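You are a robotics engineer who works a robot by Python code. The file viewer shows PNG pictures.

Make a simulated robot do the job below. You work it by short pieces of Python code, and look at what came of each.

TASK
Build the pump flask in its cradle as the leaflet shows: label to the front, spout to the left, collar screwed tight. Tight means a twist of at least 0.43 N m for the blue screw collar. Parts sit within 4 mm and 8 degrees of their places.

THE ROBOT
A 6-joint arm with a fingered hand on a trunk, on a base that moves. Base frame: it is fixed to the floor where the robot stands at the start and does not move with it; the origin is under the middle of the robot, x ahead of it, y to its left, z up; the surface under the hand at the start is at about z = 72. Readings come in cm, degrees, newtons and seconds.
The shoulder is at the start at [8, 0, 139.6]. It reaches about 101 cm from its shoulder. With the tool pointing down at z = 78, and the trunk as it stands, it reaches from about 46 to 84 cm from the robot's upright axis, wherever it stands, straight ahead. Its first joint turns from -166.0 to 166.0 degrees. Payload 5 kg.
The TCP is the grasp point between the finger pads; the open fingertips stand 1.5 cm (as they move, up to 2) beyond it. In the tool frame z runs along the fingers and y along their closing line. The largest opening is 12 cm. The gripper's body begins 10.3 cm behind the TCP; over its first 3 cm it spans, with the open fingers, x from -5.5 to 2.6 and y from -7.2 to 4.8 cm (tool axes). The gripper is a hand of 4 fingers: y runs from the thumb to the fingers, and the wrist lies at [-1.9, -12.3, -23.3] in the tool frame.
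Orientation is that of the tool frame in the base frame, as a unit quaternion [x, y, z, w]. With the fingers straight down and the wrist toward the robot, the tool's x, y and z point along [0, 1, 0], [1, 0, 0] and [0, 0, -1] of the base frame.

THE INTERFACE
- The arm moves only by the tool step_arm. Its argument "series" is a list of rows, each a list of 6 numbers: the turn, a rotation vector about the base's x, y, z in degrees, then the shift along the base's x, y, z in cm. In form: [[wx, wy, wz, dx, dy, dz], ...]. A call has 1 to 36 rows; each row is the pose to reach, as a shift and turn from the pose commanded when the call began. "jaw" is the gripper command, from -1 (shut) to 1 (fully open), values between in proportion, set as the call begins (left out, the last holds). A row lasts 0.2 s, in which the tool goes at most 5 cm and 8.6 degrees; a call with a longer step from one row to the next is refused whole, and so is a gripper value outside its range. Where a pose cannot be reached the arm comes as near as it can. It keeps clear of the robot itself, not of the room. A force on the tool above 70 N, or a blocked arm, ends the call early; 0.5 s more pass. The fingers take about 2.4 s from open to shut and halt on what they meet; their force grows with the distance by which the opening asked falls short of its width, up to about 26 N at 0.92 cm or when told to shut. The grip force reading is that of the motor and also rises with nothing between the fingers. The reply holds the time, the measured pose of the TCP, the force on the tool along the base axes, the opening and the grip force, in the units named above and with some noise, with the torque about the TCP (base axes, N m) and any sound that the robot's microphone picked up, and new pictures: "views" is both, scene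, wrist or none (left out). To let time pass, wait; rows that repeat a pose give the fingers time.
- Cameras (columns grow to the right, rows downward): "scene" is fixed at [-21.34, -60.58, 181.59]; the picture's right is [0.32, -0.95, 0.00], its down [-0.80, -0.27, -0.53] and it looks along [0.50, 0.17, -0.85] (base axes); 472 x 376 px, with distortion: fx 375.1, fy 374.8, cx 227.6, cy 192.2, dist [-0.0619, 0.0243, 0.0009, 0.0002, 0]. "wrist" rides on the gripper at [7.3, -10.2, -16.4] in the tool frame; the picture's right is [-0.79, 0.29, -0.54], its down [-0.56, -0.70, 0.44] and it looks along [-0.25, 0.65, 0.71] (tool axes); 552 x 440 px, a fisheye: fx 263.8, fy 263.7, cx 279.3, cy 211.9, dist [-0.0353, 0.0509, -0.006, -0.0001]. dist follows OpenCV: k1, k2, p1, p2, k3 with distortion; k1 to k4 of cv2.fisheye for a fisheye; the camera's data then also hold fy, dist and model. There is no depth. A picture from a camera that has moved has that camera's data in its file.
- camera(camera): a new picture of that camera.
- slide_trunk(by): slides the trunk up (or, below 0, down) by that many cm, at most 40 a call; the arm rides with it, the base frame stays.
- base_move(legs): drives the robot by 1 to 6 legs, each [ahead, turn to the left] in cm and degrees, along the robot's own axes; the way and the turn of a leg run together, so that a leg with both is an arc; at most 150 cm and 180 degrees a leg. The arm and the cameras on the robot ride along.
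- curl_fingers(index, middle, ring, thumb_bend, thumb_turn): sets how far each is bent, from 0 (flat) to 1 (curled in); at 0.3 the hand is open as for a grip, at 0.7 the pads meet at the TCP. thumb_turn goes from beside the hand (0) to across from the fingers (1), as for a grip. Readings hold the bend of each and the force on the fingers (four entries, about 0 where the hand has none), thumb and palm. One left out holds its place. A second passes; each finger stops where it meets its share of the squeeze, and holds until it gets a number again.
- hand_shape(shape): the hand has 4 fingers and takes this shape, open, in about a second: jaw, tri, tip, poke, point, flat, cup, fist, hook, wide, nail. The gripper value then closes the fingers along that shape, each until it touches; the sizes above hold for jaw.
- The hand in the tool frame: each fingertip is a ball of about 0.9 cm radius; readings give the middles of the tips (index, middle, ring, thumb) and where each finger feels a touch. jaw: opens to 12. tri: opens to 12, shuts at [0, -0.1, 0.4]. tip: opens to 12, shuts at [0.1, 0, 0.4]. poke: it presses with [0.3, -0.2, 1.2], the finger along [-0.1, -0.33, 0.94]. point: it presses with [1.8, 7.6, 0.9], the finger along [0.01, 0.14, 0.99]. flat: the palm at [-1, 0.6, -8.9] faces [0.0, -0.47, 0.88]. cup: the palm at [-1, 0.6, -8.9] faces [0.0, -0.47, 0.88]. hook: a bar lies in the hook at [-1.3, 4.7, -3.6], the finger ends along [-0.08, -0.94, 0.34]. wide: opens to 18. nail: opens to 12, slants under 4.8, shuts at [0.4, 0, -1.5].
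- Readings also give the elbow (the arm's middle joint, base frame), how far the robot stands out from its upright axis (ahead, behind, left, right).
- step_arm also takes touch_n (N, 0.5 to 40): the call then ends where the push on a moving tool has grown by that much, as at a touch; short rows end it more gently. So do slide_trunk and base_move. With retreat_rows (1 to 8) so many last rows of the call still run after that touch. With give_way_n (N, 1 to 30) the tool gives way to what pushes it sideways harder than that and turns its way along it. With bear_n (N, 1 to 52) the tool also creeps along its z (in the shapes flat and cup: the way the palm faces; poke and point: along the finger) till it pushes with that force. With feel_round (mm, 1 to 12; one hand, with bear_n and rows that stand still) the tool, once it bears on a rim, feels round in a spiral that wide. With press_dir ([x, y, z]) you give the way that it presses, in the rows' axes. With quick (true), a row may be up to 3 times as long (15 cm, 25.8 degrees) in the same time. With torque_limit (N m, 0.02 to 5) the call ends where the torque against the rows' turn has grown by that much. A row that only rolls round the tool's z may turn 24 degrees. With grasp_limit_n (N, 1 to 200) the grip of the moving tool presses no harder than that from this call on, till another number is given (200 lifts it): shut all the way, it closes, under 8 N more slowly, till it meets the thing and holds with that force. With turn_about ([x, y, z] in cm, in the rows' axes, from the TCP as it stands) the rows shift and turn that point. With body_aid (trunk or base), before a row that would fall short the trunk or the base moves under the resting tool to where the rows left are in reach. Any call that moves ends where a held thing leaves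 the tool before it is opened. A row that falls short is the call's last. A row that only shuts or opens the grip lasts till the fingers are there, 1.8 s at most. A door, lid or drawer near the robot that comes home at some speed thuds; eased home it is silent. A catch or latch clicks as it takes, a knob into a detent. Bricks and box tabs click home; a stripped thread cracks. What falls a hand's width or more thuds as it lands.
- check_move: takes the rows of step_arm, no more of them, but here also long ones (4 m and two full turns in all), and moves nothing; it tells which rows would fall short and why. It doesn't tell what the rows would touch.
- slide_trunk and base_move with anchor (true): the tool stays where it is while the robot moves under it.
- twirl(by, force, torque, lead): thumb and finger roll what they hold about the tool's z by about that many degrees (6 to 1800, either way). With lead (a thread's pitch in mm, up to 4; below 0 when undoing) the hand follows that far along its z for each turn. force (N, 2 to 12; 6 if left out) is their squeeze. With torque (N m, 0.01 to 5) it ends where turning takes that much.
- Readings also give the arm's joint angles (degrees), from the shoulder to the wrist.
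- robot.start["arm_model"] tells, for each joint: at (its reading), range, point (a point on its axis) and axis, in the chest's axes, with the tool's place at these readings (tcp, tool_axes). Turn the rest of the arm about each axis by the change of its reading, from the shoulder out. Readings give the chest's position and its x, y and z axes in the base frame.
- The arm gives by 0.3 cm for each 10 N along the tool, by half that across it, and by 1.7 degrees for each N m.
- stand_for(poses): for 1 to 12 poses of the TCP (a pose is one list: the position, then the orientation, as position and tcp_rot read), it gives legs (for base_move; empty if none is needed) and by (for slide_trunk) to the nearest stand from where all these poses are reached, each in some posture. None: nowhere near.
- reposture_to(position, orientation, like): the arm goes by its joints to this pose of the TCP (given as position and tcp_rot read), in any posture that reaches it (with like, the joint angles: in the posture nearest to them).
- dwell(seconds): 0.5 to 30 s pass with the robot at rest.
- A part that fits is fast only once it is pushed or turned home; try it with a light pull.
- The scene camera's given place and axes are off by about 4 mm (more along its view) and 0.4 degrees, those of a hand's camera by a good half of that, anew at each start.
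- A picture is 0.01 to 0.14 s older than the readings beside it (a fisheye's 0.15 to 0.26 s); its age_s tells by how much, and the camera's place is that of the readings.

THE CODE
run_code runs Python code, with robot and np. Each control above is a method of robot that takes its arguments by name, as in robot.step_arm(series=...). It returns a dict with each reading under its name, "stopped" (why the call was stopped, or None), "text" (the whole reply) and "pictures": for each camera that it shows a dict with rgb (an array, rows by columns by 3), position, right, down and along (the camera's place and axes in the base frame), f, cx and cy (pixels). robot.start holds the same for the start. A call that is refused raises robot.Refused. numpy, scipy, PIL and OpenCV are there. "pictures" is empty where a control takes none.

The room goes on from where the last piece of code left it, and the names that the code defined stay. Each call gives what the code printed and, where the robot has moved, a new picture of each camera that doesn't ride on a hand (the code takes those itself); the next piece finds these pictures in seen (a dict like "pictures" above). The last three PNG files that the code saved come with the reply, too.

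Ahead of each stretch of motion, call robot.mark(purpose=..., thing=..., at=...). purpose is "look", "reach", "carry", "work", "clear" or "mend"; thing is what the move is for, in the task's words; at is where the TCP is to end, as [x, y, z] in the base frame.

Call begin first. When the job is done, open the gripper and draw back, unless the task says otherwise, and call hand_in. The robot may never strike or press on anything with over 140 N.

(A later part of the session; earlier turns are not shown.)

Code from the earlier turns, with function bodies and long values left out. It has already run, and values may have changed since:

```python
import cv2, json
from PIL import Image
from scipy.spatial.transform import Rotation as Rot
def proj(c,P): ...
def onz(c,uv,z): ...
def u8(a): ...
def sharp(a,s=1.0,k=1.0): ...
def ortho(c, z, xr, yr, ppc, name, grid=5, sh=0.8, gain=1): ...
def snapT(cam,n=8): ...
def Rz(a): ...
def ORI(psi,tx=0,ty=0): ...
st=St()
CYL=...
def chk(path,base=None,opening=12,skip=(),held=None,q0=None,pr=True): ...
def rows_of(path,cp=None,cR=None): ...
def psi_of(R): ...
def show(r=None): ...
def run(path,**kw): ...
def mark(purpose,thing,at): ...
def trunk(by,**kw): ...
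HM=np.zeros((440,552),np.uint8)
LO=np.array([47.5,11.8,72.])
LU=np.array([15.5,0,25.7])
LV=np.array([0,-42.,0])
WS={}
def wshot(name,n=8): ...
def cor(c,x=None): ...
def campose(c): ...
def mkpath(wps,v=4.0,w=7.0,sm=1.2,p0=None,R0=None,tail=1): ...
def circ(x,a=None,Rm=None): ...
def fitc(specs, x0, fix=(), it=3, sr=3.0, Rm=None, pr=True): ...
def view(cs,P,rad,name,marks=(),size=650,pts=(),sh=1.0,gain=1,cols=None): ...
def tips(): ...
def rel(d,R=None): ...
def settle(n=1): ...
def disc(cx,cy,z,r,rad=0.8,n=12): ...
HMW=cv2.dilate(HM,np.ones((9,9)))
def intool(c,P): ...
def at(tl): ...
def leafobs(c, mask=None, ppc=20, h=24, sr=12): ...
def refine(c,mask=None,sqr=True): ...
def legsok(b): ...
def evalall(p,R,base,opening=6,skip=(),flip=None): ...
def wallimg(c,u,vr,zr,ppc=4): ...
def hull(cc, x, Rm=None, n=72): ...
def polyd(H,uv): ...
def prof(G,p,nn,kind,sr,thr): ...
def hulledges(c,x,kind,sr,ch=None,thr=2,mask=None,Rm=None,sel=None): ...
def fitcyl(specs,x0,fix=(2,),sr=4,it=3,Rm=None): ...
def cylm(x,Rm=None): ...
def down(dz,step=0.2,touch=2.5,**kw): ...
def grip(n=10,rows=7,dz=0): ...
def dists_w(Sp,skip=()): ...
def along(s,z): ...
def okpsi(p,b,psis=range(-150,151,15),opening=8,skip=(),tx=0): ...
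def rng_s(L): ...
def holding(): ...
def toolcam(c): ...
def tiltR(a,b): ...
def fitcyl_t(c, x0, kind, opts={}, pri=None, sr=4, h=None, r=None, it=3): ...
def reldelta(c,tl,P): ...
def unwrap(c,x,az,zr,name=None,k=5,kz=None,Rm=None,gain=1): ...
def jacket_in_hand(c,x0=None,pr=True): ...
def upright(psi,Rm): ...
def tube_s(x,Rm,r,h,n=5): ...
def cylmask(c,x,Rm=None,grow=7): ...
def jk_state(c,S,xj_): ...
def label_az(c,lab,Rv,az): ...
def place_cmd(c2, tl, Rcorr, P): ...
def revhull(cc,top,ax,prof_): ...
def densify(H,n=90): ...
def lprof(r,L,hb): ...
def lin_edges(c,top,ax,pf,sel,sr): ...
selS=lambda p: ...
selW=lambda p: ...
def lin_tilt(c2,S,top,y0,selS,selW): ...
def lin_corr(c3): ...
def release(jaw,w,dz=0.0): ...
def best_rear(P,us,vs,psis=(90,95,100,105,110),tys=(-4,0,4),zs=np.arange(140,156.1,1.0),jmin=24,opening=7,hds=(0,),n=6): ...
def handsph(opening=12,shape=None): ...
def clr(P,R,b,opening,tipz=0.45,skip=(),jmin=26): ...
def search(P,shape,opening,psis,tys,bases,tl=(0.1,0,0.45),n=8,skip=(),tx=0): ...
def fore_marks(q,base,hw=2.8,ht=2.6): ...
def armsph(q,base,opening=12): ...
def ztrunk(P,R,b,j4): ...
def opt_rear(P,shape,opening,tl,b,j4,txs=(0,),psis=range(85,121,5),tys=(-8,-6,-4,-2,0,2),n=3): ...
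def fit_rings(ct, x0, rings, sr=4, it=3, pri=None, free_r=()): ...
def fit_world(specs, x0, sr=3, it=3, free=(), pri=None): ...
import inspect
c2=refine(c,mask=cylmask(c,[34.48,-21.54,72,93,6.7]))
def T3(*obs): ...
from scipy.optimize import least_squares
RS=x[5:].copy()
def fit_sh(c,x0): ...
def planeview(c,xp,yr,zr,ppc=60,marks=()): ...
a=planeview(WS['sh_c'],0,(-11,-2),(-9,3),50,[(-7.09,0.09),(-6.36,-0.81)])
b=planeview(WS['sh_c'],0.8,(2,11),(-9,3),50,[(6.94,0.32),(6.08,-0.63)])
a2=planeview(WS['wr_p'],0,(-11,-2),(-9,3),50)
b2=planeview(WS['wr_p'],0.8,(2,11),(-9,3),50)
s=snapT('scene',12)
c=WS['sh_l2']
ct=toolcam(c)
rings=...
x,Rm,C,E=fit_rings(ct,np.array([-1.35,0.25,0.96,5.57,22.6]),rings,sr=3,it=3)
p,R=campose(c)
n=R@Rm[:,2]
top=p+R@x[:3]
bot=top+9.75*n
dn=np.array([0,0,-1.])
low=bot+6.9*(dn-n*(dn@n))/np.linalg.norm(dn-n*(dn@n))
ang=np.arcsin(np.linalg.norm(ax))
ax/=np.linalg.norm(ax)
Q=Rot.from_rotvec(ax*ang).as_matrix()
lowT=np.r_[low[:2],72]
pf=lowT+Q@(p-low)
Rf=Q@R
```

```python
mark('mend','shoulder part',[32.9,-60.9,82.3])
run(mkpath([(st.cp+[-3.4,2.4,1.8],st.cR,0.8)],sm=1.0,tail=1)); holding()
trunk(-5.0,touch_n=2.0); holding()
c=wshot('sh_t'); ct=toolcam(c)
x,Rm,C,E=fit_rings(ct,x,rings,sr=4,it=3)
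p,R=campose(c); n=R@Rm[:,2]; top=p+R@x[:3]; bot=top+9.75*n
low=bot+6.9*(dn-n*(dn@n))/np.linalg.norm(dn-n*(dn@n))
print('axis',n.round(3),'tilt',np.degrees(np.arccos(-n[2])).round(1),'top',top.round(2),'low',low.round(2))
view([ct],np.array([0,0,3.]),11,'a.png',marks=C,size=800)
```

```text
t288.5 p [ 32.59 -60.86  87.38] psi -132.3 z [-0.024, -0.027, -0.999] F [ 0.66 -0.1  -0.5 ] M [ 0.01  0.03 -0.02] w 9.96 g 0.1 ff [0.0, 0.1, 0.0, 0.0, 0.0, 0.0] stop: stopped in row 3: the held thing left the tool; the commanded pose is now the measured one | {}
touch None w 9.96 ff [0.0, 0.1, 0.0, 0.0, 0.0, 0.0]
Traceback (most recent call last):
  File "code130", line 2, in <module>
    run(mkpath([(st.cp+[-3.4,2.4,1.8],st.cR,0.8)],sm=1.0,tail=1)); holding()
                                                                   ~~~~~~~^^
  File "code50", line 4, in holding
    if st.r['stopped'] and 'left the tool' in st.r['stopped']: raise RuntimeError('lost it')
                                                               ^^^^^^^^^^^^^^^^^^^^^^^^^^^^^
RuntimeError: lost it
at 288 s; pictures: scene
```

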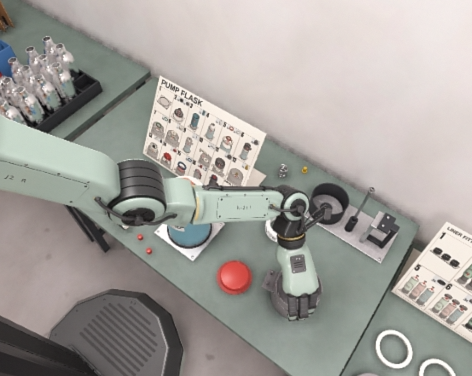

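```python
print(st.r['text'])
c=wshot('sh_f'); s=snapT('scene',12)
view([c,s],np.array([32,-60.7,78]),12,'a.png',marks=[circ([32.25,-60.72,81.75,6.25])])
```

```text
clock: 288.5
position: [12.19, -67.95, 87.38]
tcp_rot: [0.865, -0.502, -0.009, 0.016]
ft_force: [0.6, -0.3, -0.5]
ft_torque: [0.02, 0.03, -0.02]
gripper_width: 9.96
gripper_force: 0.1
shape: wide
bend: [0.37, 0.39, 0.36, 0.36, 0.98]
finger forces: [0.0, 0.1, 0.0, 0.0, 0.0, 0.0]
fingertips: [[0.84, 5.82, 0.5], [-1.39, 5.52, 0.54], [-3.48, 6.12, -0.01], [0.05, -5.91, 0.43]]
joint angles: [39.7, 36.6, 0.0, 33.7, -40.3, -76.4, 104.6]
elbow: [6.02, -33.61, 125.35]
joints allow a turn about the tool's z of: [0.0, -150.0]
trunk travel left (down, up): [-83.7, 0.3]
robot x, y, heading: [-15.95, -8.28, -17.8]
stands out: [61.0, 29.6, 33.8, 54.6]
chest position: [-15.94, -8.12, 155.7]
chest axes: [[0.9513, -0.3084, -0.0005], [0.3084, 0.9513, 0.0004], [0.0003, -0.0006, 1.0]]
stops so far: 1
stopped in row 3: the held thing left the tool; the commanded pose is now the measured one
at 291 s; pictures: a.png
```

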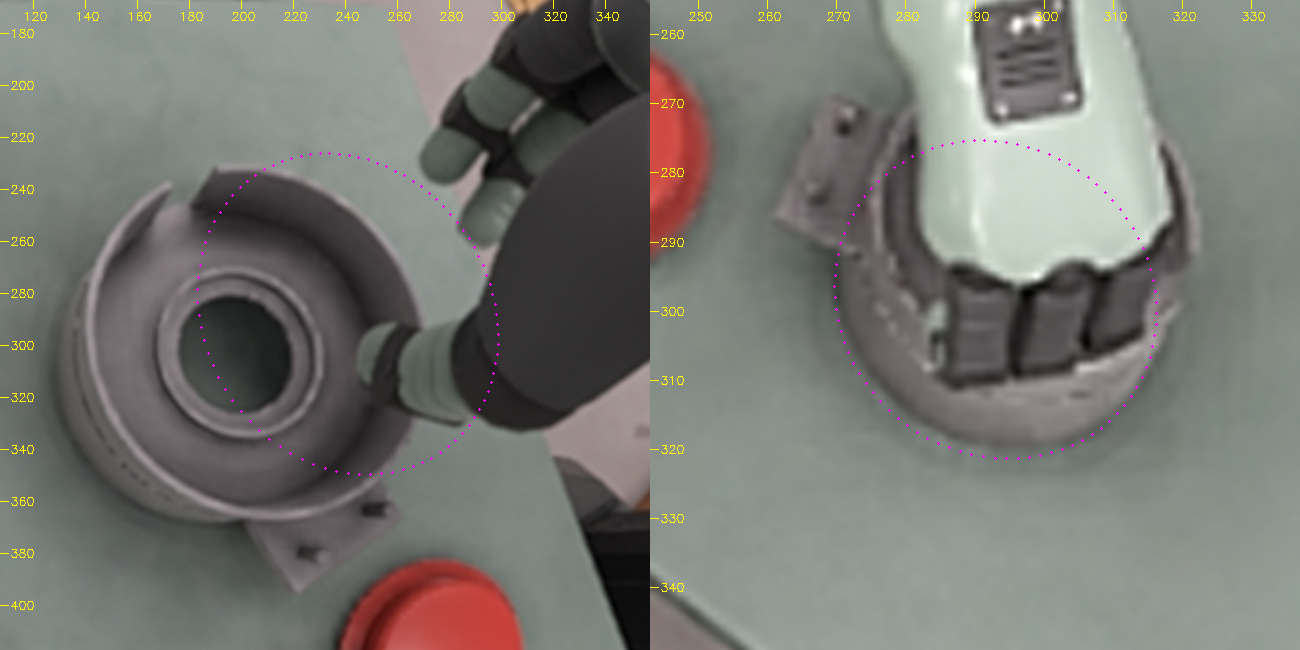

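```python
import linecache,re
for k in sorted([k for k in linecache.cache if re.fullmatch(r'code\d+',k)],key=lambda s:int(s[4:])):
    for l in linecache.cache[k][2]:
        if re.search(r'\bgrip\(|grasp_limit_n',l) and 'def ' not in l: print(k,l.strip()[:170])
c=WS['sh_f']
P0=onz(cor(c),np.array([198.,303.]),77.83); print(P0)
xh2,E1=fitc([(c,'e+',(0,360))],[P0[0],P0[1],77.83,2.375],fix=(2,3),sr=3)
xr2,E=fitc([(c,'l+',[(-70,80)])],[xh2[0],xh2[1],81.75,6.25],fix=(2,3),sr=3)
a=onz(cor(c),np.array([221.5,394.]),77.0); b=onz(cor(c),np.array([261,364.]),77.0); m=(a+b)/2
print(a,b,'bracket az',np.degrees(np.arctan2(m[1]-xh2[1],m[0]-xh2[0])),np.degrees(np.arctan2(*(a-b)[[1,0]]))+90)
settle(); show()
```

```text
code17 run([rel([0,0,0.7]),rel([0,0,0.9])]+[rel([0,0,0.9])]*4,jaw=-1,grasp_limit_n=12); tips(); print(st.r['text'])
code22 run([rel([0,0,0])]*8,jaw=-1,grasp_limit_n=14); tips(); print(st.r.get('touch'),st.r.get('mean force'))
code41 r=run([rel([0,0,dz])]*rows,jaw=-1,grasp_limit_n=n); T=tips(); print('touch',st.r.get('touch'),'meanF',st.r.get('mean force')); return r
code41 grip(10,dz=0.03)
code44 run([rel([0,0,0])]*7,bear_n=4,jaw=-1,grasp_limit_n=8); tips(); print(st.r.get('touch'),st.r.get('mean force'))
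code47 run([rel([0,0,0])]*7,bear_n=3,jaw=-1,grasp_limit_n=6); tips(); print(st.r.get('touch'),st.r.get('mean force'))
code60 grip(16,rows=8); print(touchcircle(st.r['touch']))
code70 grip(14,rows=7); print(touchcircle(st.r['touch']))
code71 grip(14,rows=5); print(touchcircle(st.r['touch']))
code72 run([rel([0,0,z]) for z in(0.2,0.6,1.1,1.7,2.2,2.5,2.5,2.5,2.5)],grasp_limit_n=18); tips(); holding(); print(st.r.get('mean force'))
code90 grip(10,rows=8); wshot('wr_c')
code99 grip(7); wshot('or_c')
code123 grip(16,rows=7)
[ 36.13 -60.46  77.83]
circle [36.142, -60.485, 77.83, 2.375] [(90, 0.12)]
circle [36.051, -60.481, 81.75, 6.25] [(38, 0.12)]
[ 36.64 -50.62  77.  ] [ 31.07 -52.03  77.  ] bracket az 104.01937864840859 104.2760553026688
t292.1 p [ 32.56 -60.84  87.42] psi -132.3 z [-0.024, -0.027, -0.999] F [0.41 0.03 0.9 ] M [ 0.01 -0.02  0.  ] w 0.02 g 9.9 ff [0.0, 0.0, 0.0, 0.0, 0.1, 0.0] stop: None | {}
at 292 s; pictures: scene
```

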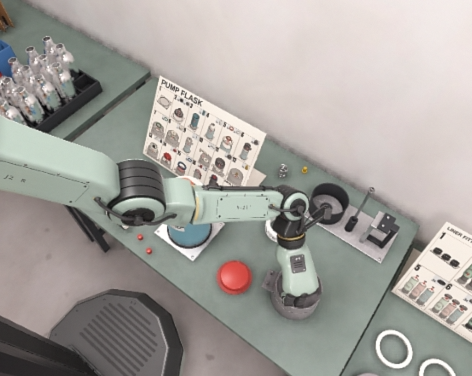

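```python
SH=np.array([36.1,-60.48]); CYL['shoulder']=[36.1,-60.48,6.9,81.75]; CYL['shbr']=[34.0,-52.2,3.3,79.1]
for zt in (150,151,152,153):
  b=np.r_[st.base[:3],zt]
  for ps in (-117,-112,-107):
    R=ORI(ps,-2); p=np.r_[SH,80.35]-R@np.array([-0.1,0,0.3])
    o=[ (e['q'][3],e['q'][5]) for e in evalall(p,R,b,15,skip=('shoulder','shbr'))[:1]]
    for z,dps in ((100,0),(102.5,0),(107,-15)):
        R=ORI(ps+167+dps,-2); p=np.array([34.48,-21.54,z])
        o+=[ (e['q'][3],e['q'][5]) for e in evalall(p,R,b,13,skip=('fneck',))[:1]] or [None]
    print(zt,ps,o)
```

```text
150 -117 [(np.float64(33.0), np.float64(-67.0)), (np.float64(115.0), np.float64(-108.0)), (np.float64(118.0), np.float64(-111.0)), (np.float64(128.0), np.float64(-110.0))]
150 -112 [(np.float64(39.0), np.float64(-66.0)), (np.float64(114.0), np.float64(-110.0)), (np.float64(116.0), np.float64(-113.0)), (np.float64(126.0), np.float64(-112.0))]
150 -107 [(np.float64(44.0), np.float64(-64.0)), (np.float64(112.0), np.float64(-113.0)), None, (np.float64(124.0), np.float64(-114.0))]
151 -117 [(np.float64(27.0), np.float64(-64.0)), (np.float64(114.0), np.float64(-106.0)), (np.float64(117.0), np.float64(-110.0)), (np.float64(127.0), np.float64(-108.0))]
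151 -112 [(np.float64(35.0), np.float64(-63.0)), (np.float64(112.0), np.float64(-109.0)), (np.float64(115.0), np.float64(-112.0)), (np.float64(125.0), np.float64(-111.0))]
151 -107 [(np.float64(40.0), np.float64(-62.0)), (np.float64(111.0), np.float64(-112.0)), (np.float64(113.0), np.float64(-115.0)), (np.float64(124.0), np.float64(-113.0))]
152 -117 [(np.float64(113.0), np.float64(-105.0)), (np.float64(116.0), np.float64(-108.0)), (np.float64(126.0), np.float64(-107.0))]
152 -112 [(np.float64(29.0), np.float64(-61.0)), (np.float64(111.0), np.float64(-108.0)), (np.float64(114.0), np.float64(-111.0)), (np.float64(124.0), np.float64(-109.0))]
152 -107 [(np.float64(36.0), np.float64(-59.0)), (np.float64(109.0), np.float64(-110.0)), (np.float64(112.0), np.float64(-113.0)), (np.float64(123.0), np.float64(-112.0))]
153 -117 [(np.float64(112.0), np.float64(-104.0)), (np.float64(115.0), np.float64(-107.0)), (np.float64(125.0), np.float64(-106.0))]
153 -112 [(np.float64(19.0), np.float64(-56.0)), (np.float64(110.0), np.float64(-107.0)), (np.float64(113.0), np.float64(-110.0)), (np.float64(123.0), np.float64(-108.0))]
153 -107 [(np.float64(30.0), np.float64(-57.0)), (np.float64(108.0), np.float64(-109.0)), (np.float64(111.0), np.float64(-112.0)), (np.float64(122.0), np.float64(-110.0))]
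at 292 s; pictures: none, as the robot has not moved
```

```python
Rg=ORI(-113,-2); Pg=np.r_[SH,80.35]-Rg@np.array([-0.1,0,0.25])
mark('mend','shoulder part',Pg)
path=mkpath([(Pg+[0,0,7.6],Rg,0.7)],w=3,sm=1.0,tail=2); chk(path,opening=15)
run(path,jaw=0.7)
trunk(151.5-st.base[3]); 
c=wshot('sh_h2'); tips()
xh2,E1=fitc([(c,'e+',(0,360),dict(mask=HMW))],[SH[0],SH[1],77.83,2.375],fix=(2,3),sr=3)
xr2,E=fitc([(c,'l+',[(-60,50)])],[xh2[0],xh2[1],81.75,6.25],fix=(2,3),sr=3)
view([c],np.r_[SH,79],11,'a.png',size=900,marks=[circ(xh2),circ(xr2)])
```

```text
rows 12 bad [] col 7.6 maxdq 2.6 qend [ 39.  31.   0.  45. -40. -70.  87.] 
   [(('hand', 'shoulder'), (5.1, 0)), (('hand', 'shbr'), (7.9, 0)), (('hand', 'button'), (14.4, 0)), (('hand', 'tape'), (14.6, 11)), (('hand', 'table'), (14.9, 0))]
t294.8 p [ 36.19 -60.47  88.2 ] psi -113.2 z [-0.017, -0.027, -0.999] F [0.79 0.47 0.2 ] M [-0.   -0.03 -0.01] w 15.22 g 0.1 ff [0.0, 0.0, 0.1, 0.1, 0.0, 0.0] stop: None | {}
t295.9 p [ 36.11 -60.34  83.95] psi -113.2 z [-0.017, -0.027, -0.999] F [-0.13  0.06  0.3 ] M [-0.    0.01  0.02] w 15.22 g 0.0 ff [0.1, 0.1, 0.0, 0.0, 0.1, 0.0] stop: None | {}
[-12.71 -12.7    0.2  151.45]
tips tool [[0.75, 8.53, -0.6], [-1.34, 8.49, -0.61], [-3.58, 8.58, -0.98], [0.07, -8.55, -0.77]]
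tips world [[33.42, -68.57, 84.82], [31.51, -67.71, 84.83], [29.43, -66.9, 85.22], [39.52, -52.61, 84.44]]
circle [36.148, -60.382, 77.83, 2.375] [(57, 0.12)]
circle [36.052, -60.4, 81.75, 6.25] [(28, 0.14)]
at 296 s; pictures: scene, a.png
```

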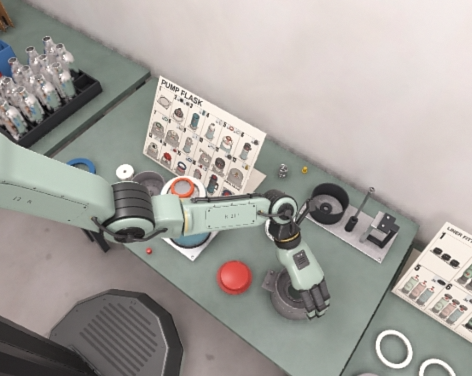

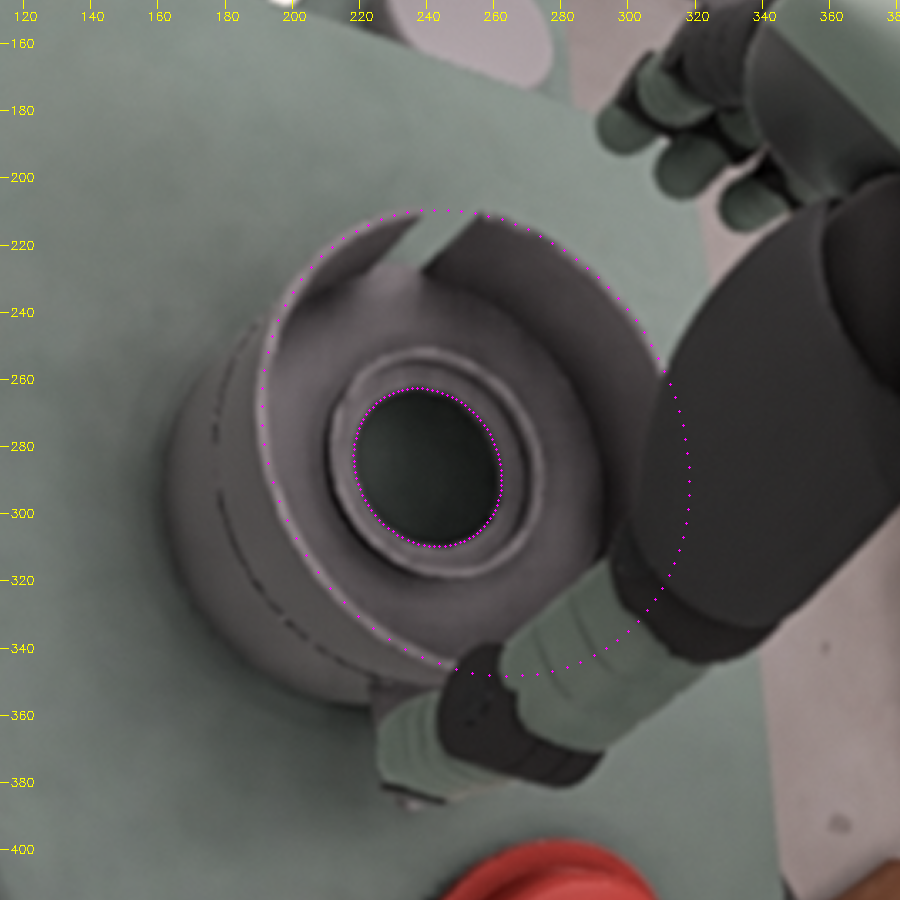

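```python
SH=np.array([36.12,-60.39])
d=reldelta(c,[-0.1,-0.05,0.25],np.r_[SH,80.25]); print(d)
path=mkpath([(st.cp+d,Rg,1.2)],sm=0.8,tail=1)
run(path,jaw=0.62)
grip(9,rows=7); print(st.r['bend'])
c=wshot('sh_c2'); p,R=campose(c)
n=R.T@np.array([0,0,-1.]); x0=np.r_[intool(c,np.r_[SH,81.75]),least_squares(lambda y:tiltR(*y)[:,2]-n,[0,0]).x]; print(x0.round(2))
x,Rm,C,E=fit_sh(c,x0); XS0=x.copy()
view([toolcam(c)],np.array([0,0,3.]),11,'a.png',marks=C,size=900)
```

```text
[ 0.15  0.1  -3.44]
t297.3 p [ 36.36 -60.54  80.33] psi -112.8 z [-0.011, -0.036, -0.999] F [ 0.13 -0.06 -0.5 ] M [-0.03 -0.01  0.01] w 14.56 g 0.1 ff [0.0, 0.1, 0.0, 0.1, 0.0, 0.0] stop: None | {}
t299.7 p [ 36.45 -60.4   80.58] psi -112.8 z [-0.009, -0.036, -0.999] F [ 0.15 -0.48  4.1 ] M [ 0.08 -0.02 -0.01] w 12.3 g 9.2 ff [6.5, 3.7, 0.2, 0.1, 11.8, 0.0] stop: None | {}
tips tool [[0.75, 7.02, 0.26], [-1.44, 7.04, 0.43], [-3.64, 6.5, -0.03], [-0.13, -7.47, 0.1]]
tips world [[34.45, -67.18, 80.61], [32.42, -66.36, 80.43], [30.61, -65.0, 80.86], [39.23, -53.48, 80.24]]
touch [[0.73, 6.35, -0.85], [-1.37, 6.25, 0.35], None, [0.04, -6.33, -1.17]] meanF [0.1, 0.4, 1.97]
[0.3, 0.3, 0.33, 0.34, 0.97]
[-0.35  0.16 -1.11  2.07 -0.3 ]
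fit [-0.3  -0.1  -1.13  1.62  0.21] [29, 47, 55, 18] [0.14, 0.24, 0.13, 0.15]
at 300 s; pictures: scene, a.png
```

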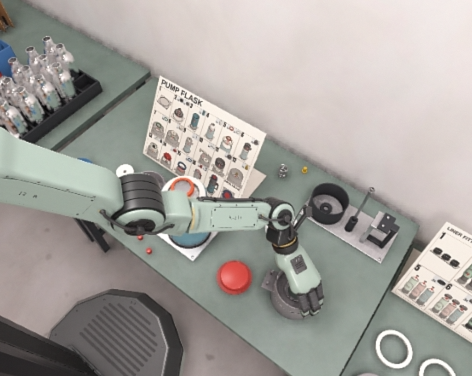

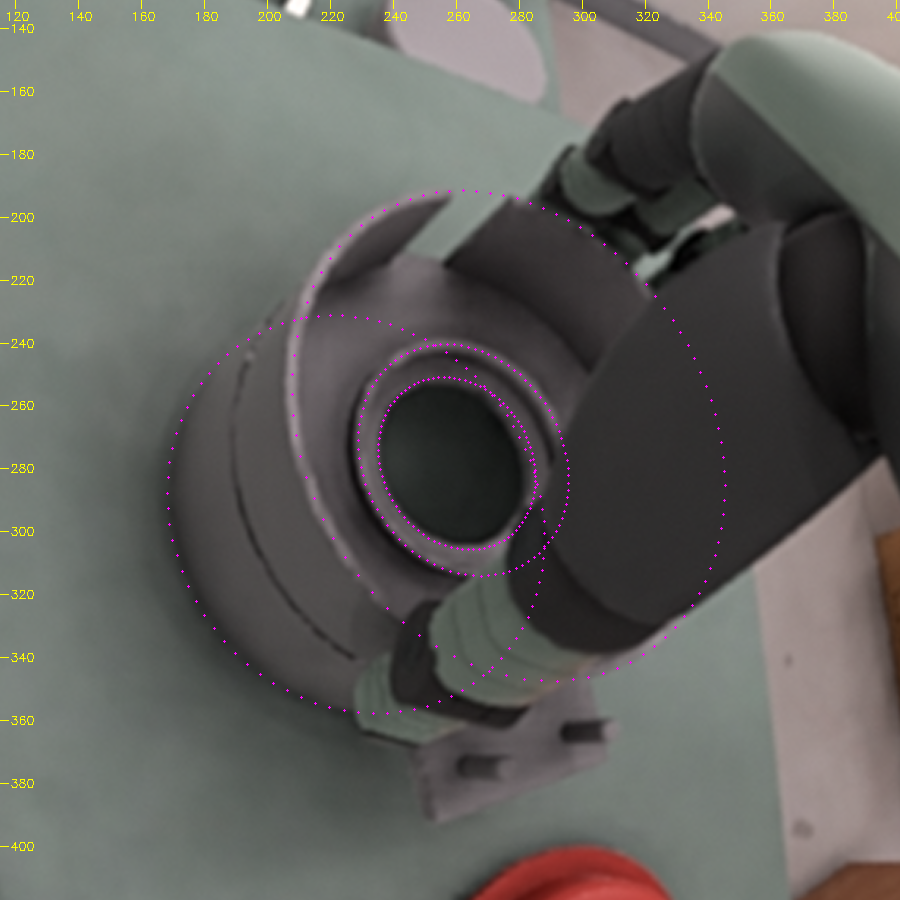

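```python
mark('carry','shoulder part',[34.5,-21.5,100])
run([rel([0,0,z]) for z in (0.15,0.3,0.45,0.6,0.75,0.9,1.0,1.0,1.0)]); holding(); tips(); print(st.r.get('mean force'))
c=wshot('sh_l3'); x,Rm,C,E=fit_sh(c,XS0)
view([toolcam(WS['sh_c2']),toolcam(c)],np.array([0,0,3.]),11,'a.png',marks=C)
```

```text
t301.6 p [ 36.3  -60.36  81.33] psi -112.8 z [-0.009, -0.036, -0.999] F [ 0.6  -0.23 -2.4 ] M [-0.01  0.03 -0.01] w 12.34 g 9.2 ff [7.1, 3.7, 0.0, 0.0, 10.7, 0.1] stop: None | {}
touch [[0.71, 6.27, -0.69], [-1.39, 6.31, 0.4], None, [0.02, -6.31, -1.13]] w 12.34 ff [7.1, 3.7, 0.0, 0.0, 10.7, 0.1]
tips tool [[0.78, 7.17, 0.2], [-1.43, 7.03, 0.47], [-3.64, 6.5, -0.03], [-0.08, -7.25, 0.13]]
tips world [[34.2, -67.27, 81.41], [32.22, -66.3, 81.13], [30.39, -64.94, 81.6], [38.98, -53.65, 80.93]]
[-0.26, 0.45, -1.87]
fit [-0.31 -0.07 -1.06  1.94 -0.01] [29, 57, 55, 13] [0.16, 0.26, 0.24, 0.26]
at 302 s; pictures: scene, a.png
```

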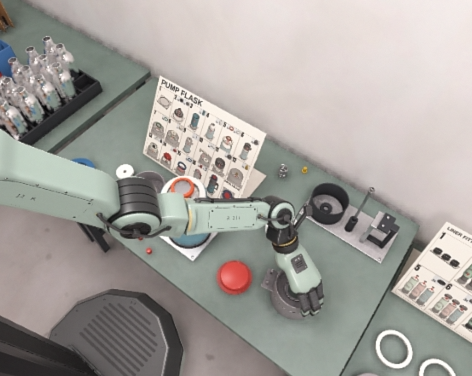

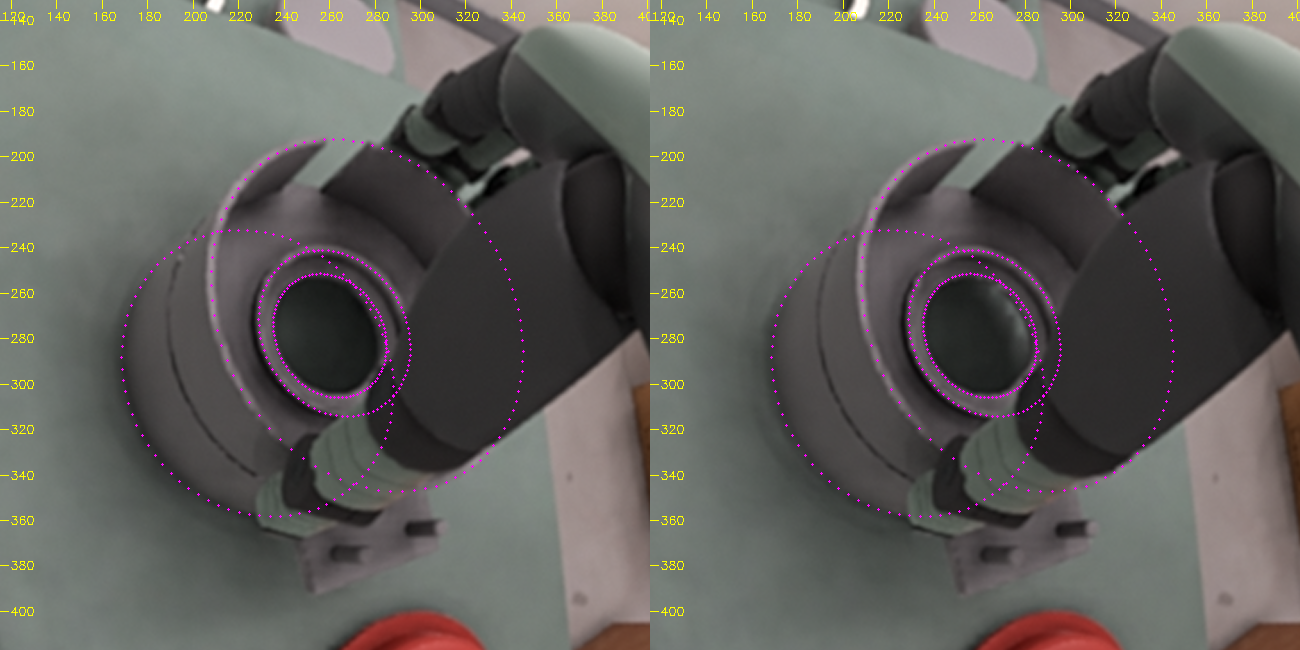

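```python
run(mkpath([(st.cp+[0,0,1.8],st.cR,0.3)],sm=0.8,tail=2)); holding(); tips(); print(st.r.get('mean force'))
c=wshot('sh_l4'); x,Rm,C,E=fit_sh(c,x)
view([toolcam(WS['sh_l3']),toolcam(c)],np.array([0,0,3.]),11,'a.png',marks=C)
```

```text
t303.9 p [ 36.38 -60.36  83.09] psi -112.8 z [-0.009, -0.036, -0.999] F [-0.35 -0.53 -1.9 ] M [-0.01 -0.03  0.  ] w 12.34 g 9.1 ff [7.0, 3.8, 0.0, 0.0, 10.9, 0.0] stop: None | {}
touch [[0.68, 6.34, -0.73], [-1.42, 6.28, 0.46], None, [-0.01, -6.28, -1.26]] w 12.34 ff [7.0, 3.8, 0.0, 0.0, 10.9, 0.0]
tips tool [[0.78, 7.17, 0.2], [-1.43, 7.03, 0.47], [-3.64, 6.5, -0.03], [-0.08, -7.25, 0.13]]
tips world [[34.3, -67.3, 83.22], [32.32, -66.33, 82.93], [30.49, -64.97, 83.4], [39.07, -53.67, 82.75]]
[-0.08, -0.03, -1.5]
fit [-0.33  0.02 -0.92  2.02 -0.17] [29, 41, 55, 22] [0.25, 0.24, 0.14, 0.15]
at 304 s; pictures: scene, a.png
```

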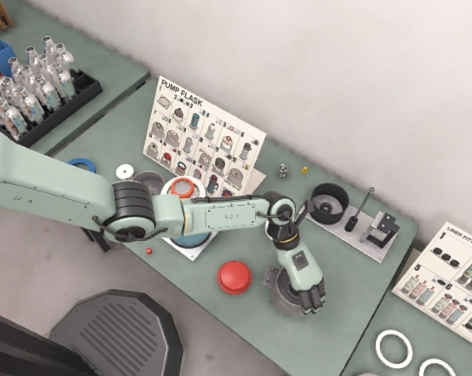

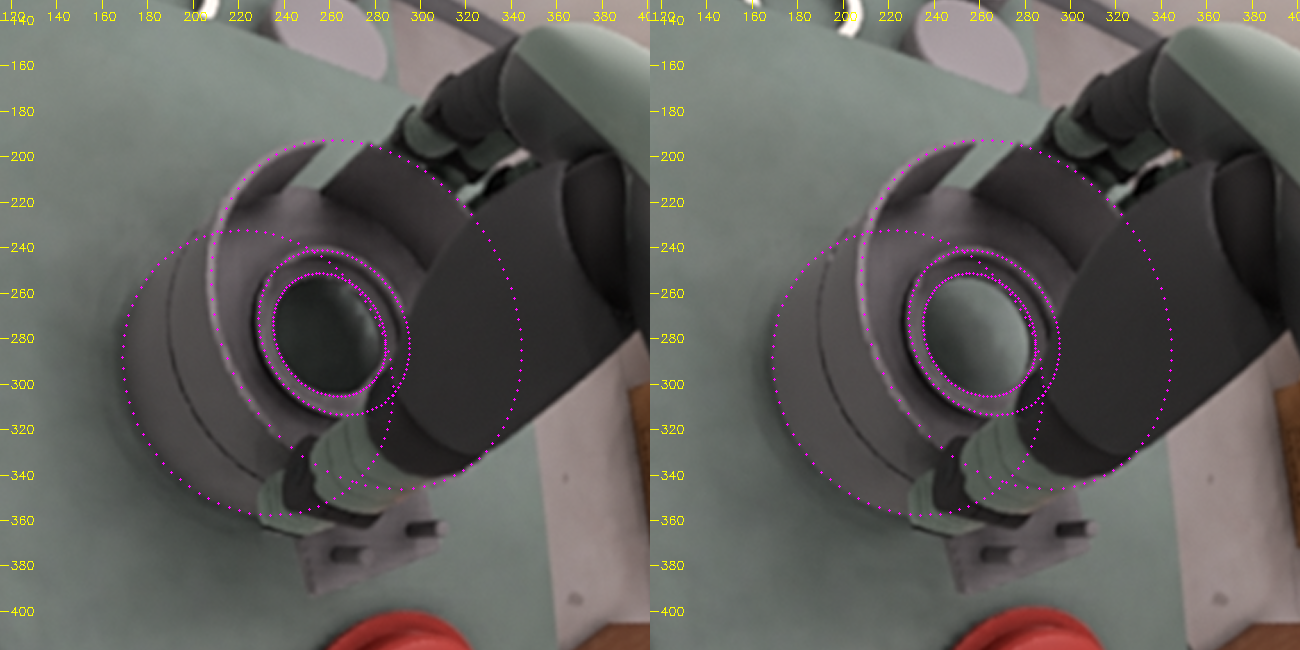

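```python
HELD=disc(-0.3,-0.3,8.0,6.9,0.7,16)+disc(-0.3,-0.2,4,6.7,0.8,12)+[[-0.3+8.6*np.sin(np.radians(a)),8.6*np.cos(np.radians(a)),3.2,1.5] for a in (202,217,232)]
AXs=np.array([34.48,-21.54])
R1=ORI(39,-2); P1=np.r_[AXs,107.3]-R1@np.array([-0.3,-0.3,0])*[1,1,0]
path=mkpath([(np.array([36.3,-59,88]),ORI(-100,-2),2.0),(np.array([35.5,-49,101]),ORI(-45,-2),3),(np.array([35,-38,107.3]),ORI(0,-2),3),(P1,R1,2.5)],w=6,sm=1.6,tail=3)
e=chk(path,opening=12.7,held=HELD,skip=('shoulder','shbr')); print(e['Q'][:,5].min())
assert not e['bad'] and e['worst'][0][1][0]>1.0
run(path); holding(); tips()
c=wshot('sh_p'); x,Rm,C,E=fit_sh(c,x)
Image.fromarray(u8(cv2.resize(sharp(c['rgb'],1,0.8),None,fx=2.2,fy=2.2,interpolation=cv2.INTER_CUBIC))).save('a.png')
```

```text
rows 34 bad [] col 6.3 maxdq 7.5 qend [  31.    4.    0.  126.   39. -110.  -50.] 
   [(('held', 'fneck'), (1.6, 26)), (('held', 'table'), (2.6, 0)), (('held', 'flask'), (4.4, 33)), (('held', 'button'), (4.9, 0)), (('held', 'tape'), (9.2, 4))]
-109.77590106467336
t310.8 p [ 34.62 -21.22 107.33] psi 38.9 z [0.029, 0.029, -0.999] F [-0.67 -0.22 -1.3 ] M [ 0.   -0.04 -0.02] w 12.33 g 9.2 ff [6.8, 3.7, 0.1, 0.0, 10.5, 0.0] stop: None | {}
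touch [[0.69, 6.2, -0.61], [-1.49, 6.13, 0.4], None, [0.05, -6.36, -1.16]] w 12.33 ff [6.8, 3.7, 0.1, 0.0, 10.5, 0.0]
tips tool [[0.8, 7.08, 0.37], [-1.4, 6.93, 0.52], [-3.64, 6.5, -0.03], [-0.09, -7.33, 0.06]]
tips world [[39.62, -16.11, 107.21], [40.89, -17.91, 107.05], [41.94, -19.94, 107.57], [28.96, -25.85, 106.93]]
fit [-0.37 -0.04 -0.72  1.61  1.38] [25, 36, 56, 23] [0.21, 0.49, 0.12, 0.32]
at 311 s; pictures: scene, a.png
```

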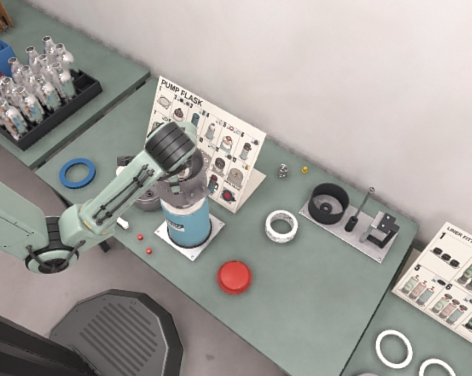

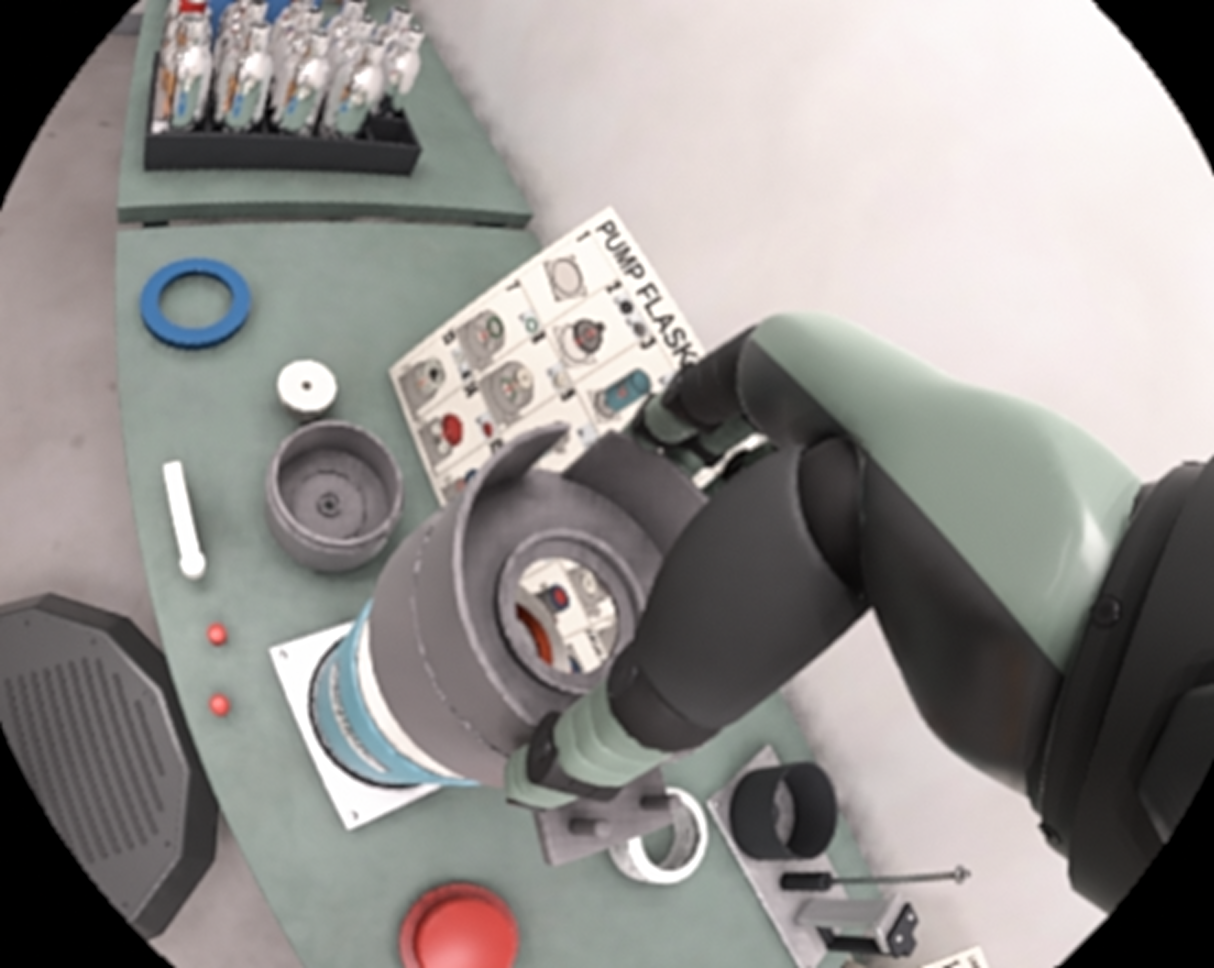

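```python
def shmask(c,grow=9):
    ct=cor(toolcam(c)); m=np.zeros(HM.shape,np.uint8)
    pts=np.vstack([proj(ct,cc) for cc in C]+[proj(ct,np.array(HELD)[-3:,:3]*[1.25,1.25,1])])
    cv2.fillConvexPoly(m,cv2.convexHull(pts.astype(np.int32)),1)
    return cv2.dilate(np.maximum(m,cylmask(c,[34.48,-21.54,72,93,6.7]).astype(np.uint8)),np.ones((grow,grow)))
c=WS['sh_p']; c2=refine(c,mask=shmask(c)); p,R=campose(c2)
n=R@Rm[:,2]; top=p+R@x[:3]; print('top',top.round(2),'axis',n.round(3).tolist(),'bottom',(top+9.75*n).round(2))
s=snapT('scene',12)
Cw=[cc@R.T+p for cc in C]
view([c2,s],np.array([34.5,-21.5,99]),12,'a.png',marks=Cw+[circ([34.48,-21.54,92.7,6.6])],size=700)
```

```text
Traceback (most recent call last):
  File "code139", line 6, in <module>
    c=WS['sh_p']; c2=refine(c,mask=shmask(c)); p,R=campose(c2)
                     ~~~~~~^^^^^^^^^^^^^^^^^^
  File "code28", line 18, in refine
    Lb=leafobs(c); Eq=sqedges(c,SQ,sr=4,mask=HMD if mask is None else mask) if sqr else [np.zeros((0,2))]*4
  File "code28", line 4, in leafobs
    g2,m2,r2=planewarp(cor(c),O,E1,E2,42*ppc,30*ppc,ppc); out=[]
             ~~~~~~~~~^^^^^^^^^^^^^^^^^^^^^^^^^^^^^^^^^^
  File "code12", line 13, in planewarp
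    a,b=np.meshgrid(np.arange(n1)/ppc,np.arange(n2)/ppc); P=O+a[...,None]*E1+b[...,None]*E2
                                                              ~~~~~~~~~~~^~~
ValueError: setting an array element with a sequence. The requested array has an inhomogeneous shape after 2 dimensions. The detected shape was (1, 2) + inhomogeneous part.
at 311 s; pictures: none, as the robot has not moved
```

```python
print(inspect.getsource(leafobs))
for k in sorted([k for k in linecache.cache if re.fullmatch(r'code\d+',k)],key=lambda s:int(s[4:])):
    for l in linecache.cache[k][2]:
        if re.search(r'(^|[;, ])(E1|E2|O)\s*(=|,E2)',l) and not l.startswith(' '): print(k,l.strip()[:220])
import types,builtins
def gl(co):
    s=set(co.co_names)
    for k in co.co_consts:
        if isinstance(k,types.CodeType): s|=gl(k)
    return s
used={}
for nm,f in list(globals().items()):
    if isinstance(f,types.FunctionType) and f.__globals__ is globals():
        for g in gl(f.__code__):
            if g in globals() and not callable(globals()[g]) and not isinstance(globals()[g],types.ModuleType): used.setdefault(g,[]).append(nm)
print({k:v[:3] for k,v in used.items()})
```

```text
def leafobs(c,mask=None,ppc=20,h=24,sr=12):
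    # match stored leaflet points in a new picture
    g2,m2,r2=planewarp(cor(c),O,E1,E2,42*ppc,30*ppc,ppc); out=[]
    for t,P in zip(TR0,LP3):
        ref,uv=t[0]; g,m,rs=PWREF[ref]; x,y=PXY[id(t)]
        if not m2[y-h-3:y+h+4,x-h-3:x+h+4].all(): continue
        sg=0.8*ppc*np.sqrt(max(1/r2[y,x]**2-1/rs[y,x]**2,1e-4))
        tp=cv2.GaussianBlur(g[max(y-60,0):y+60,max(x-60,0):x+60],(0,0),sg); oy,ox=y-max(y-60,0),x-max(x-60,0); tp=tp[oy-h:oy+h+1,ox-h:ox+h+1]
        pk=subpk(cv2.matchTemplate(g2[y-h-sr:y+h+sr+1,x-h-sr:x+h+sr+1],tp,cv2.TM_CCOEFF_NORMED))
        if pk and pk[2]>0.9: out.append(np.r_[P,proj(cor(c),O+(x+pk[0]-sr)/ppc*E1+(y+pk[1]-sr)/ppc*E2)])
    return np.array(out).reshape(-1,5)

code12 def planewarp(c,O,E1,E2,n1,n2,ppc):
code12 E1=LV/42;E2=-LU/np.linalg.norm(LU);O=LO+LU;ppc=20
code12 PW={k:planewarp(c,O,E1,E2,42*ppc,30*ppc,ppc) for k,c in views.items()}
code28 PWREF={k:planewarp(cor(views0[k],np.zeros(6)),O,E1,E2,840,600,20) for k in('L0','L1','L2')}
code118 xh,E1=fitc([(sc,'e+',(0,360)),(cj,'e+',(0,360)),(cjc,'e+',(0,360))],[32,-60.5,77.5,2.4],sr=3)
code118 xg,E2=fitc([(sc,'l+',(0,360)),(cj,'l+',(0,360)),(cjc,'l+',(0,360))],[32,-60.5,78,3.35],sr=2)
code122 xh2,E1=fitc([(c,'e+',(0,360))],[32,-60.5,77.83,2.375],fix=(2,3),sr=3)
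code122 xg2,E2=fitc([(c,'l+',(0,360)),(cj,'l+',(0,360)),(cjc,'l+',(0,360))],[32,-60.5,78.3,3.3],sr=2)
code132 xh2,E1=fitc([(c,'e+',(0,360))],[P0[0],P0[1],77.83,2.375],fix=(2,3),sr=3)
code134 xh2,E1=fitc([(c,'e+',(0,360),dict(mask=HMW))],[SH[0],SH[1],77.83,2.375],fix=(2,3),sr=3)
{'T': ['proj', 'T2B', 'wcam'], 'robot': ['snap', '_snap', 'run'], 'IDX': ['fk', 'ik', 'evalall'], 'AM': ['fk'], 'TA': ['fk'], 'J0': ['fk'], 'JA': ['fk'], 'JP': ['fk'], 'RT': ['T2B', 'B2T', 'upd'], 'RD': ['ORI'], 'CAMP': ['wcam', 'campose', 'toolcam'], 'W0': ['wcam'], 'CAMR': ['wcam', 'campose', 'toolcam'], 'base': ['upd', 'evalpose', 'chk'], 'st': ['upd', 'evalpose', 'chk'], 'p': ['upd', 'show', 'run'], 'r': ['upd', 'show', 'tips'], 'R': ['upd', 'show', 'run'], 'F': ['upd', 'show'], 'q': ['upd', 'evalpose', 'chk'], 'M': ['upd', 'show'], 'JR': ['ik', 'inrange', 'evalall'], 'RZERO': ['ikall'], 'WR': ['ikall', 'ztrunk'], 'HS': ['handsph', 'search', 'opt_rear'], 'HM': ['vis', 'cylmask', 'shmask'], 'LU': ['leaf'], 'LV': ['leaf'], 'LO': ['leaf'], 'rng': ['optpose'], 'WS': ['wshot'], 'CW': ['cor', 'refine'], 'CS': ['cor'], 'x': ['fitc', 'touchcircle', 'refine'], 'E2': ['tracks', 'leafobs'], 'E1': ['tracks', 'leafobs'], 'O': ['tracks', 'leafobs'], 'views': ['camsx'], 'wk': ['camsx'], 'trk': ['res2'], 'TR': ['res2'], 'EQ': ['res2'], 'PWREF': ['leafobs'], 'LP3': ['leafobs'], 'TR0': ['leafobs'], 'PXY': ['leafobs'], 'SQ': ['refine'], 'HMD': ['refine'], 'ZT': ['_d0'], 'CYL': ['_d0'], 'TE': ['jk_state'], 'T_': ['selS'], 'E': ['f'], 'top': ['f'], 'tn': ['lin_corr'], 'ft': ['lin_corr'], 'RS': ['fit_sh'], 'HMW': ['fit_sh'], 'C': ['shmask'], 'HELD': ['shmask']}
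at 311 s; pictures: none, as the robot has not moved
```

```python
E1=LV/42;E2=-LU/np.linalg.norm(LU);O=LO+LU
_E1,_E2,_O=E1.copy(),E2.copy(),O.copy()
exec(inspect.getsource(leafobs).replace('O,E1,E2','_O,_E1,_E2').replace('O+(x','_O+(x').replace('*E1','*_E1').replace('*E2','*_E2'))
c=WS['sh_p']; c2=refine(c,mask=shmask(c)); p,R=campose(c2)
n=R@Rm[:,2]; top=p+R@x[:3]; print('top',top.round(2),'axis',n.round(3).tolist(),'bottom',(top+9.75*n).round(2))
s=snapT('scene',12)
Cw=[cc@R.T+p for cc in C]
view([c2,s],np.array([34.5,-21.5,99]),12,'a.png',marks=Cw+[circ([34.48,-21.54,92.7,6.6])],size=700)
```

```text
refine n 12 [0, 11, 20, 9] shift [ 0.08 -0.08  0.06] rot [ 0.06 -0.1   0.05] rms 0.66
top [ 34.87 -21.6  108.03] axis [-0.006, 0.028, -1.0] bottom [ 34.8  -21.32  98.29]
at 311 s; pictures: a.png
```

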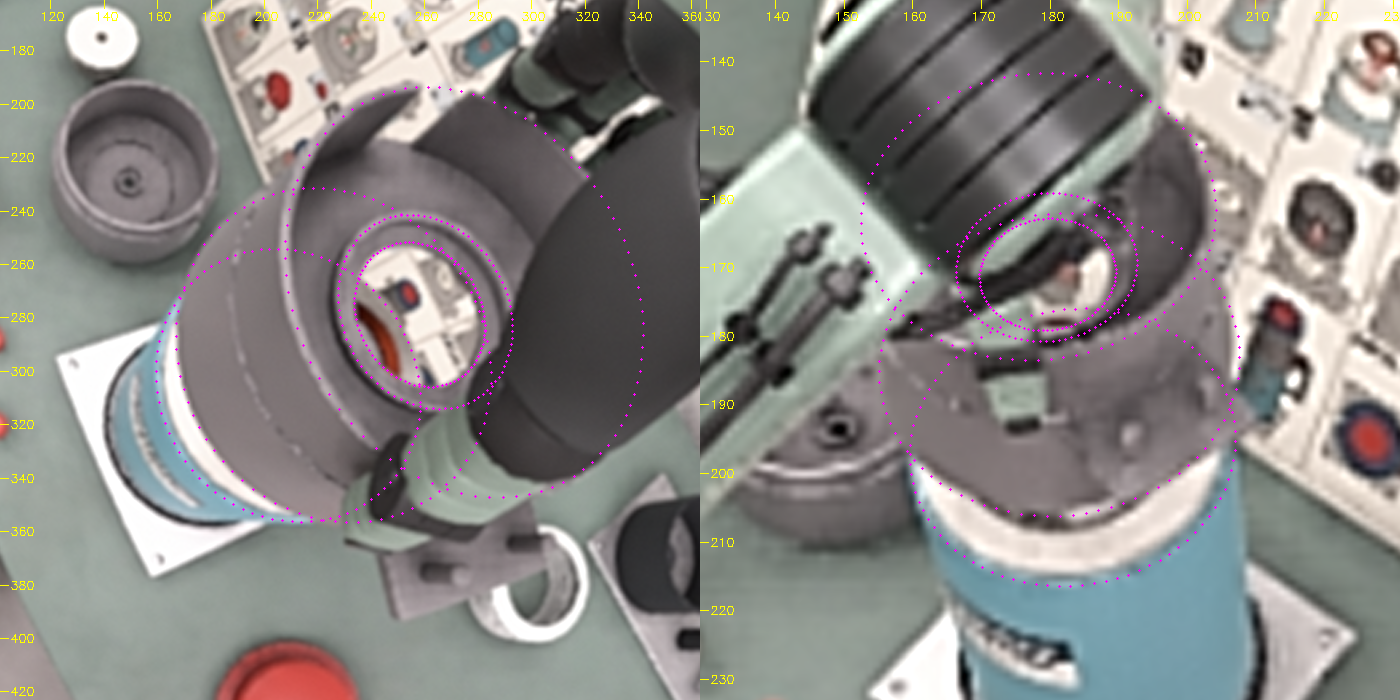

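```python
def sh_az(c,x,name=None):
    # ortho view of the bracket plane in the part's own frame (z up), aligned with the bench axes
    p,R=campose(c); Rm=tiltR(x[3],x[4]); n=R@Rm[:,2]; top=p+R@x[:3]
    Q=Rot.align_vectors([[0,0,1.]],[-n])[0].as_matrix()
    d=dict(cor(c)); d['position']=Q@(d['position']-top)
    for k in('right','down','along'): d[k]=Q@d[k]
    return d
d=sh_az(c2,x)
o1=ortho(d,-4.75,(-8,5),(-12,-3),60,None,grid=1); o2=ortho(d,0,(-5,8),(1,10),60,None,grid=1)
Image.fromarray(np.hstack([o1,o2])).save('a.png')
```

```text
at 311 s; pictures: a.png
```

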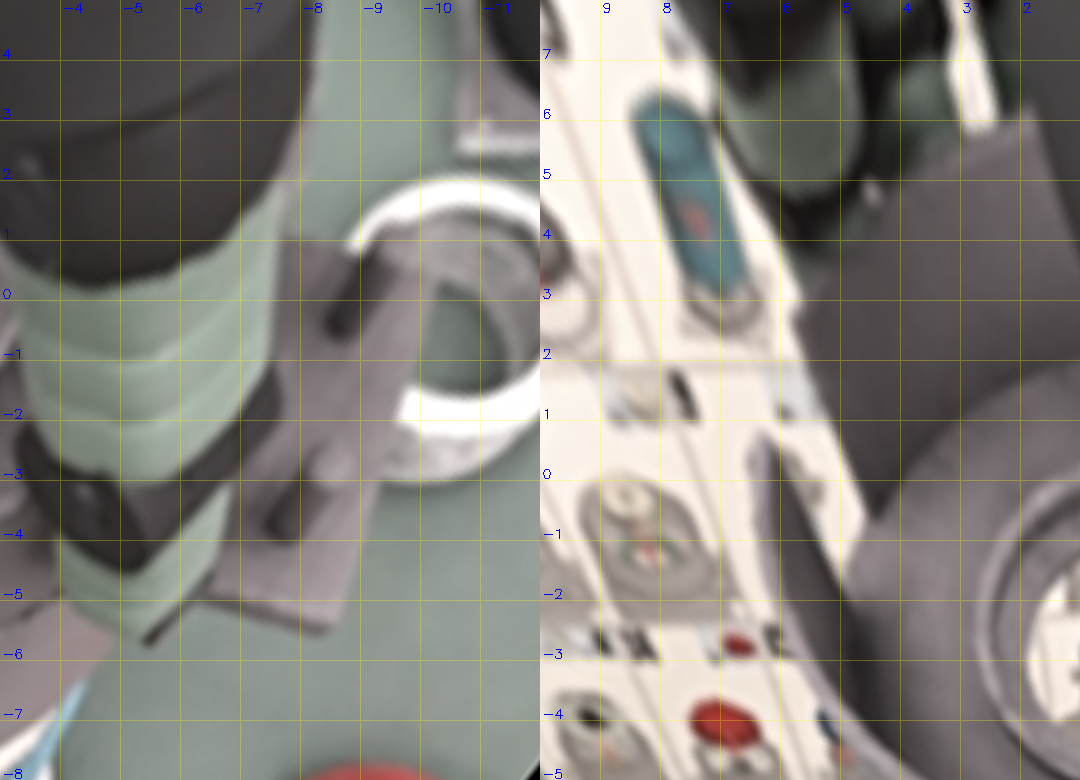

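```python
def sh_pose(c2,x):
    p,R=campose(c2); Rm=tiltR(x[3]+0.45,x[4]-0.5); n=R@Rm[:,2]
    Rf=tiltR(x[3],x[4]); mid=x[:3]+Rf[:,2]*5.0   # keep the fitted mid-height point
    tlb=mid+Rm[:,2]*4.75; return n,tlb,p+R@tlb
n,tlb,bot=sh_pose(c2,x); print(n.round(3),tlb.round(2),bot.round(2))
Rc=Rz(16.5)@Rot.align_vectors([[0,0,-1.]],[n])[0].as_matrix()
P2,R2=place_cmd(c2,tlb,Rc,[34.48,-21.54,94.4]); print(P2,psi_of(R2),R2[:,2])
path=mkpath([(P2,R2,1.0)],w=3.5,sm=1.0,tail=3)
e=chk(path,opening=12.7,skip=('fneck',)); print(e['Q'][:,5].min()); print(robot.check_move(series=rows_of(path))['text'][:200])
run(path); holding()
c=wshot('sh_p2'); x,Rm,C,E=fit_sh(c,x); c2=refine(c,mask=shmask(c)); p,R=campose(c2)
n,tlb,bot=sh_pose(c2,x); print(n.round(3),tlb.round(2),bot.round(2))
s=snapT('scene',12); Cw=[cc@R.T+p for cc in C]
view([c2,s],np.array([34.5,-21.5,96]),11,'a.png',marks=Cw[3:]+[circ([34.48,-21.54,92.7,6.6])],size=700)
```

```text
[-0.01  0.02 -1.  ] [-0.18 -0.35  9.02] [ 34.8  -21.38  98.28]
[ 34.07 -21.19 103.41] 55.532115838235846 [ 0.03  0.01 -1.  ]
rows 11 bad [] col 6.3 maxdq 3.5 qend [  32.    5.    0.  117.   42. -113.  -67.] 
   [(('hand', 'flask'), (8.1, 7)), (('hand', 'leaflet'), (19.8, 10)), (('arm', 'flask'), (21.0, 10)), (('hand', 'head'), (23.1, 7)), (('hand', 'leafbase'), (27.9, 10))]
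-112.51946675250983
every row is in reach
fingertips at the last pose, as now bent (base frame): [[31.1, -25.8, 103.3], [32.3, -27.7, 103.1], [33.3, -29.7, 103.6], [20.1, -35.4, 103.1]]
t313.1 p [ 34.14 -21.18 103.42] psi 55.4 z [0.031, 0.018, -0.999] F [ 1.17 -0.04 -1.2 ] M [ 0.   -0.01 -0.01] w 12.33 g 8.5 ff [6.8, 3.7, 0.0, 0.0, 10.4, 0.1] stop: None | {}
touch [[0.58, 6.16, -0.6], [-1.4, 6.15, 0.46], None, [0.01, -6.27, -1.21]] w 12.33 ff [6.8, 3.7, 0.0, 0.0, 10.4, 0.1]
fit [-0.34 -0.07 -0.8   1.92  1.24] [27, 41, 55, 21] [0.21, 0.13, 0.13, 0.24]
refine n 0 [0, 13, 23, 7] shift [ 0.08 -0.08 -0.02] rot [ 0.04 -0.04  0.08] rms 0.39
[-0.   -0.01 -1.  ] [-0.17 -0.43  8.94] [ 34.59 -21.42  94.46]
at 313 s; pictures: scene, a.png
```

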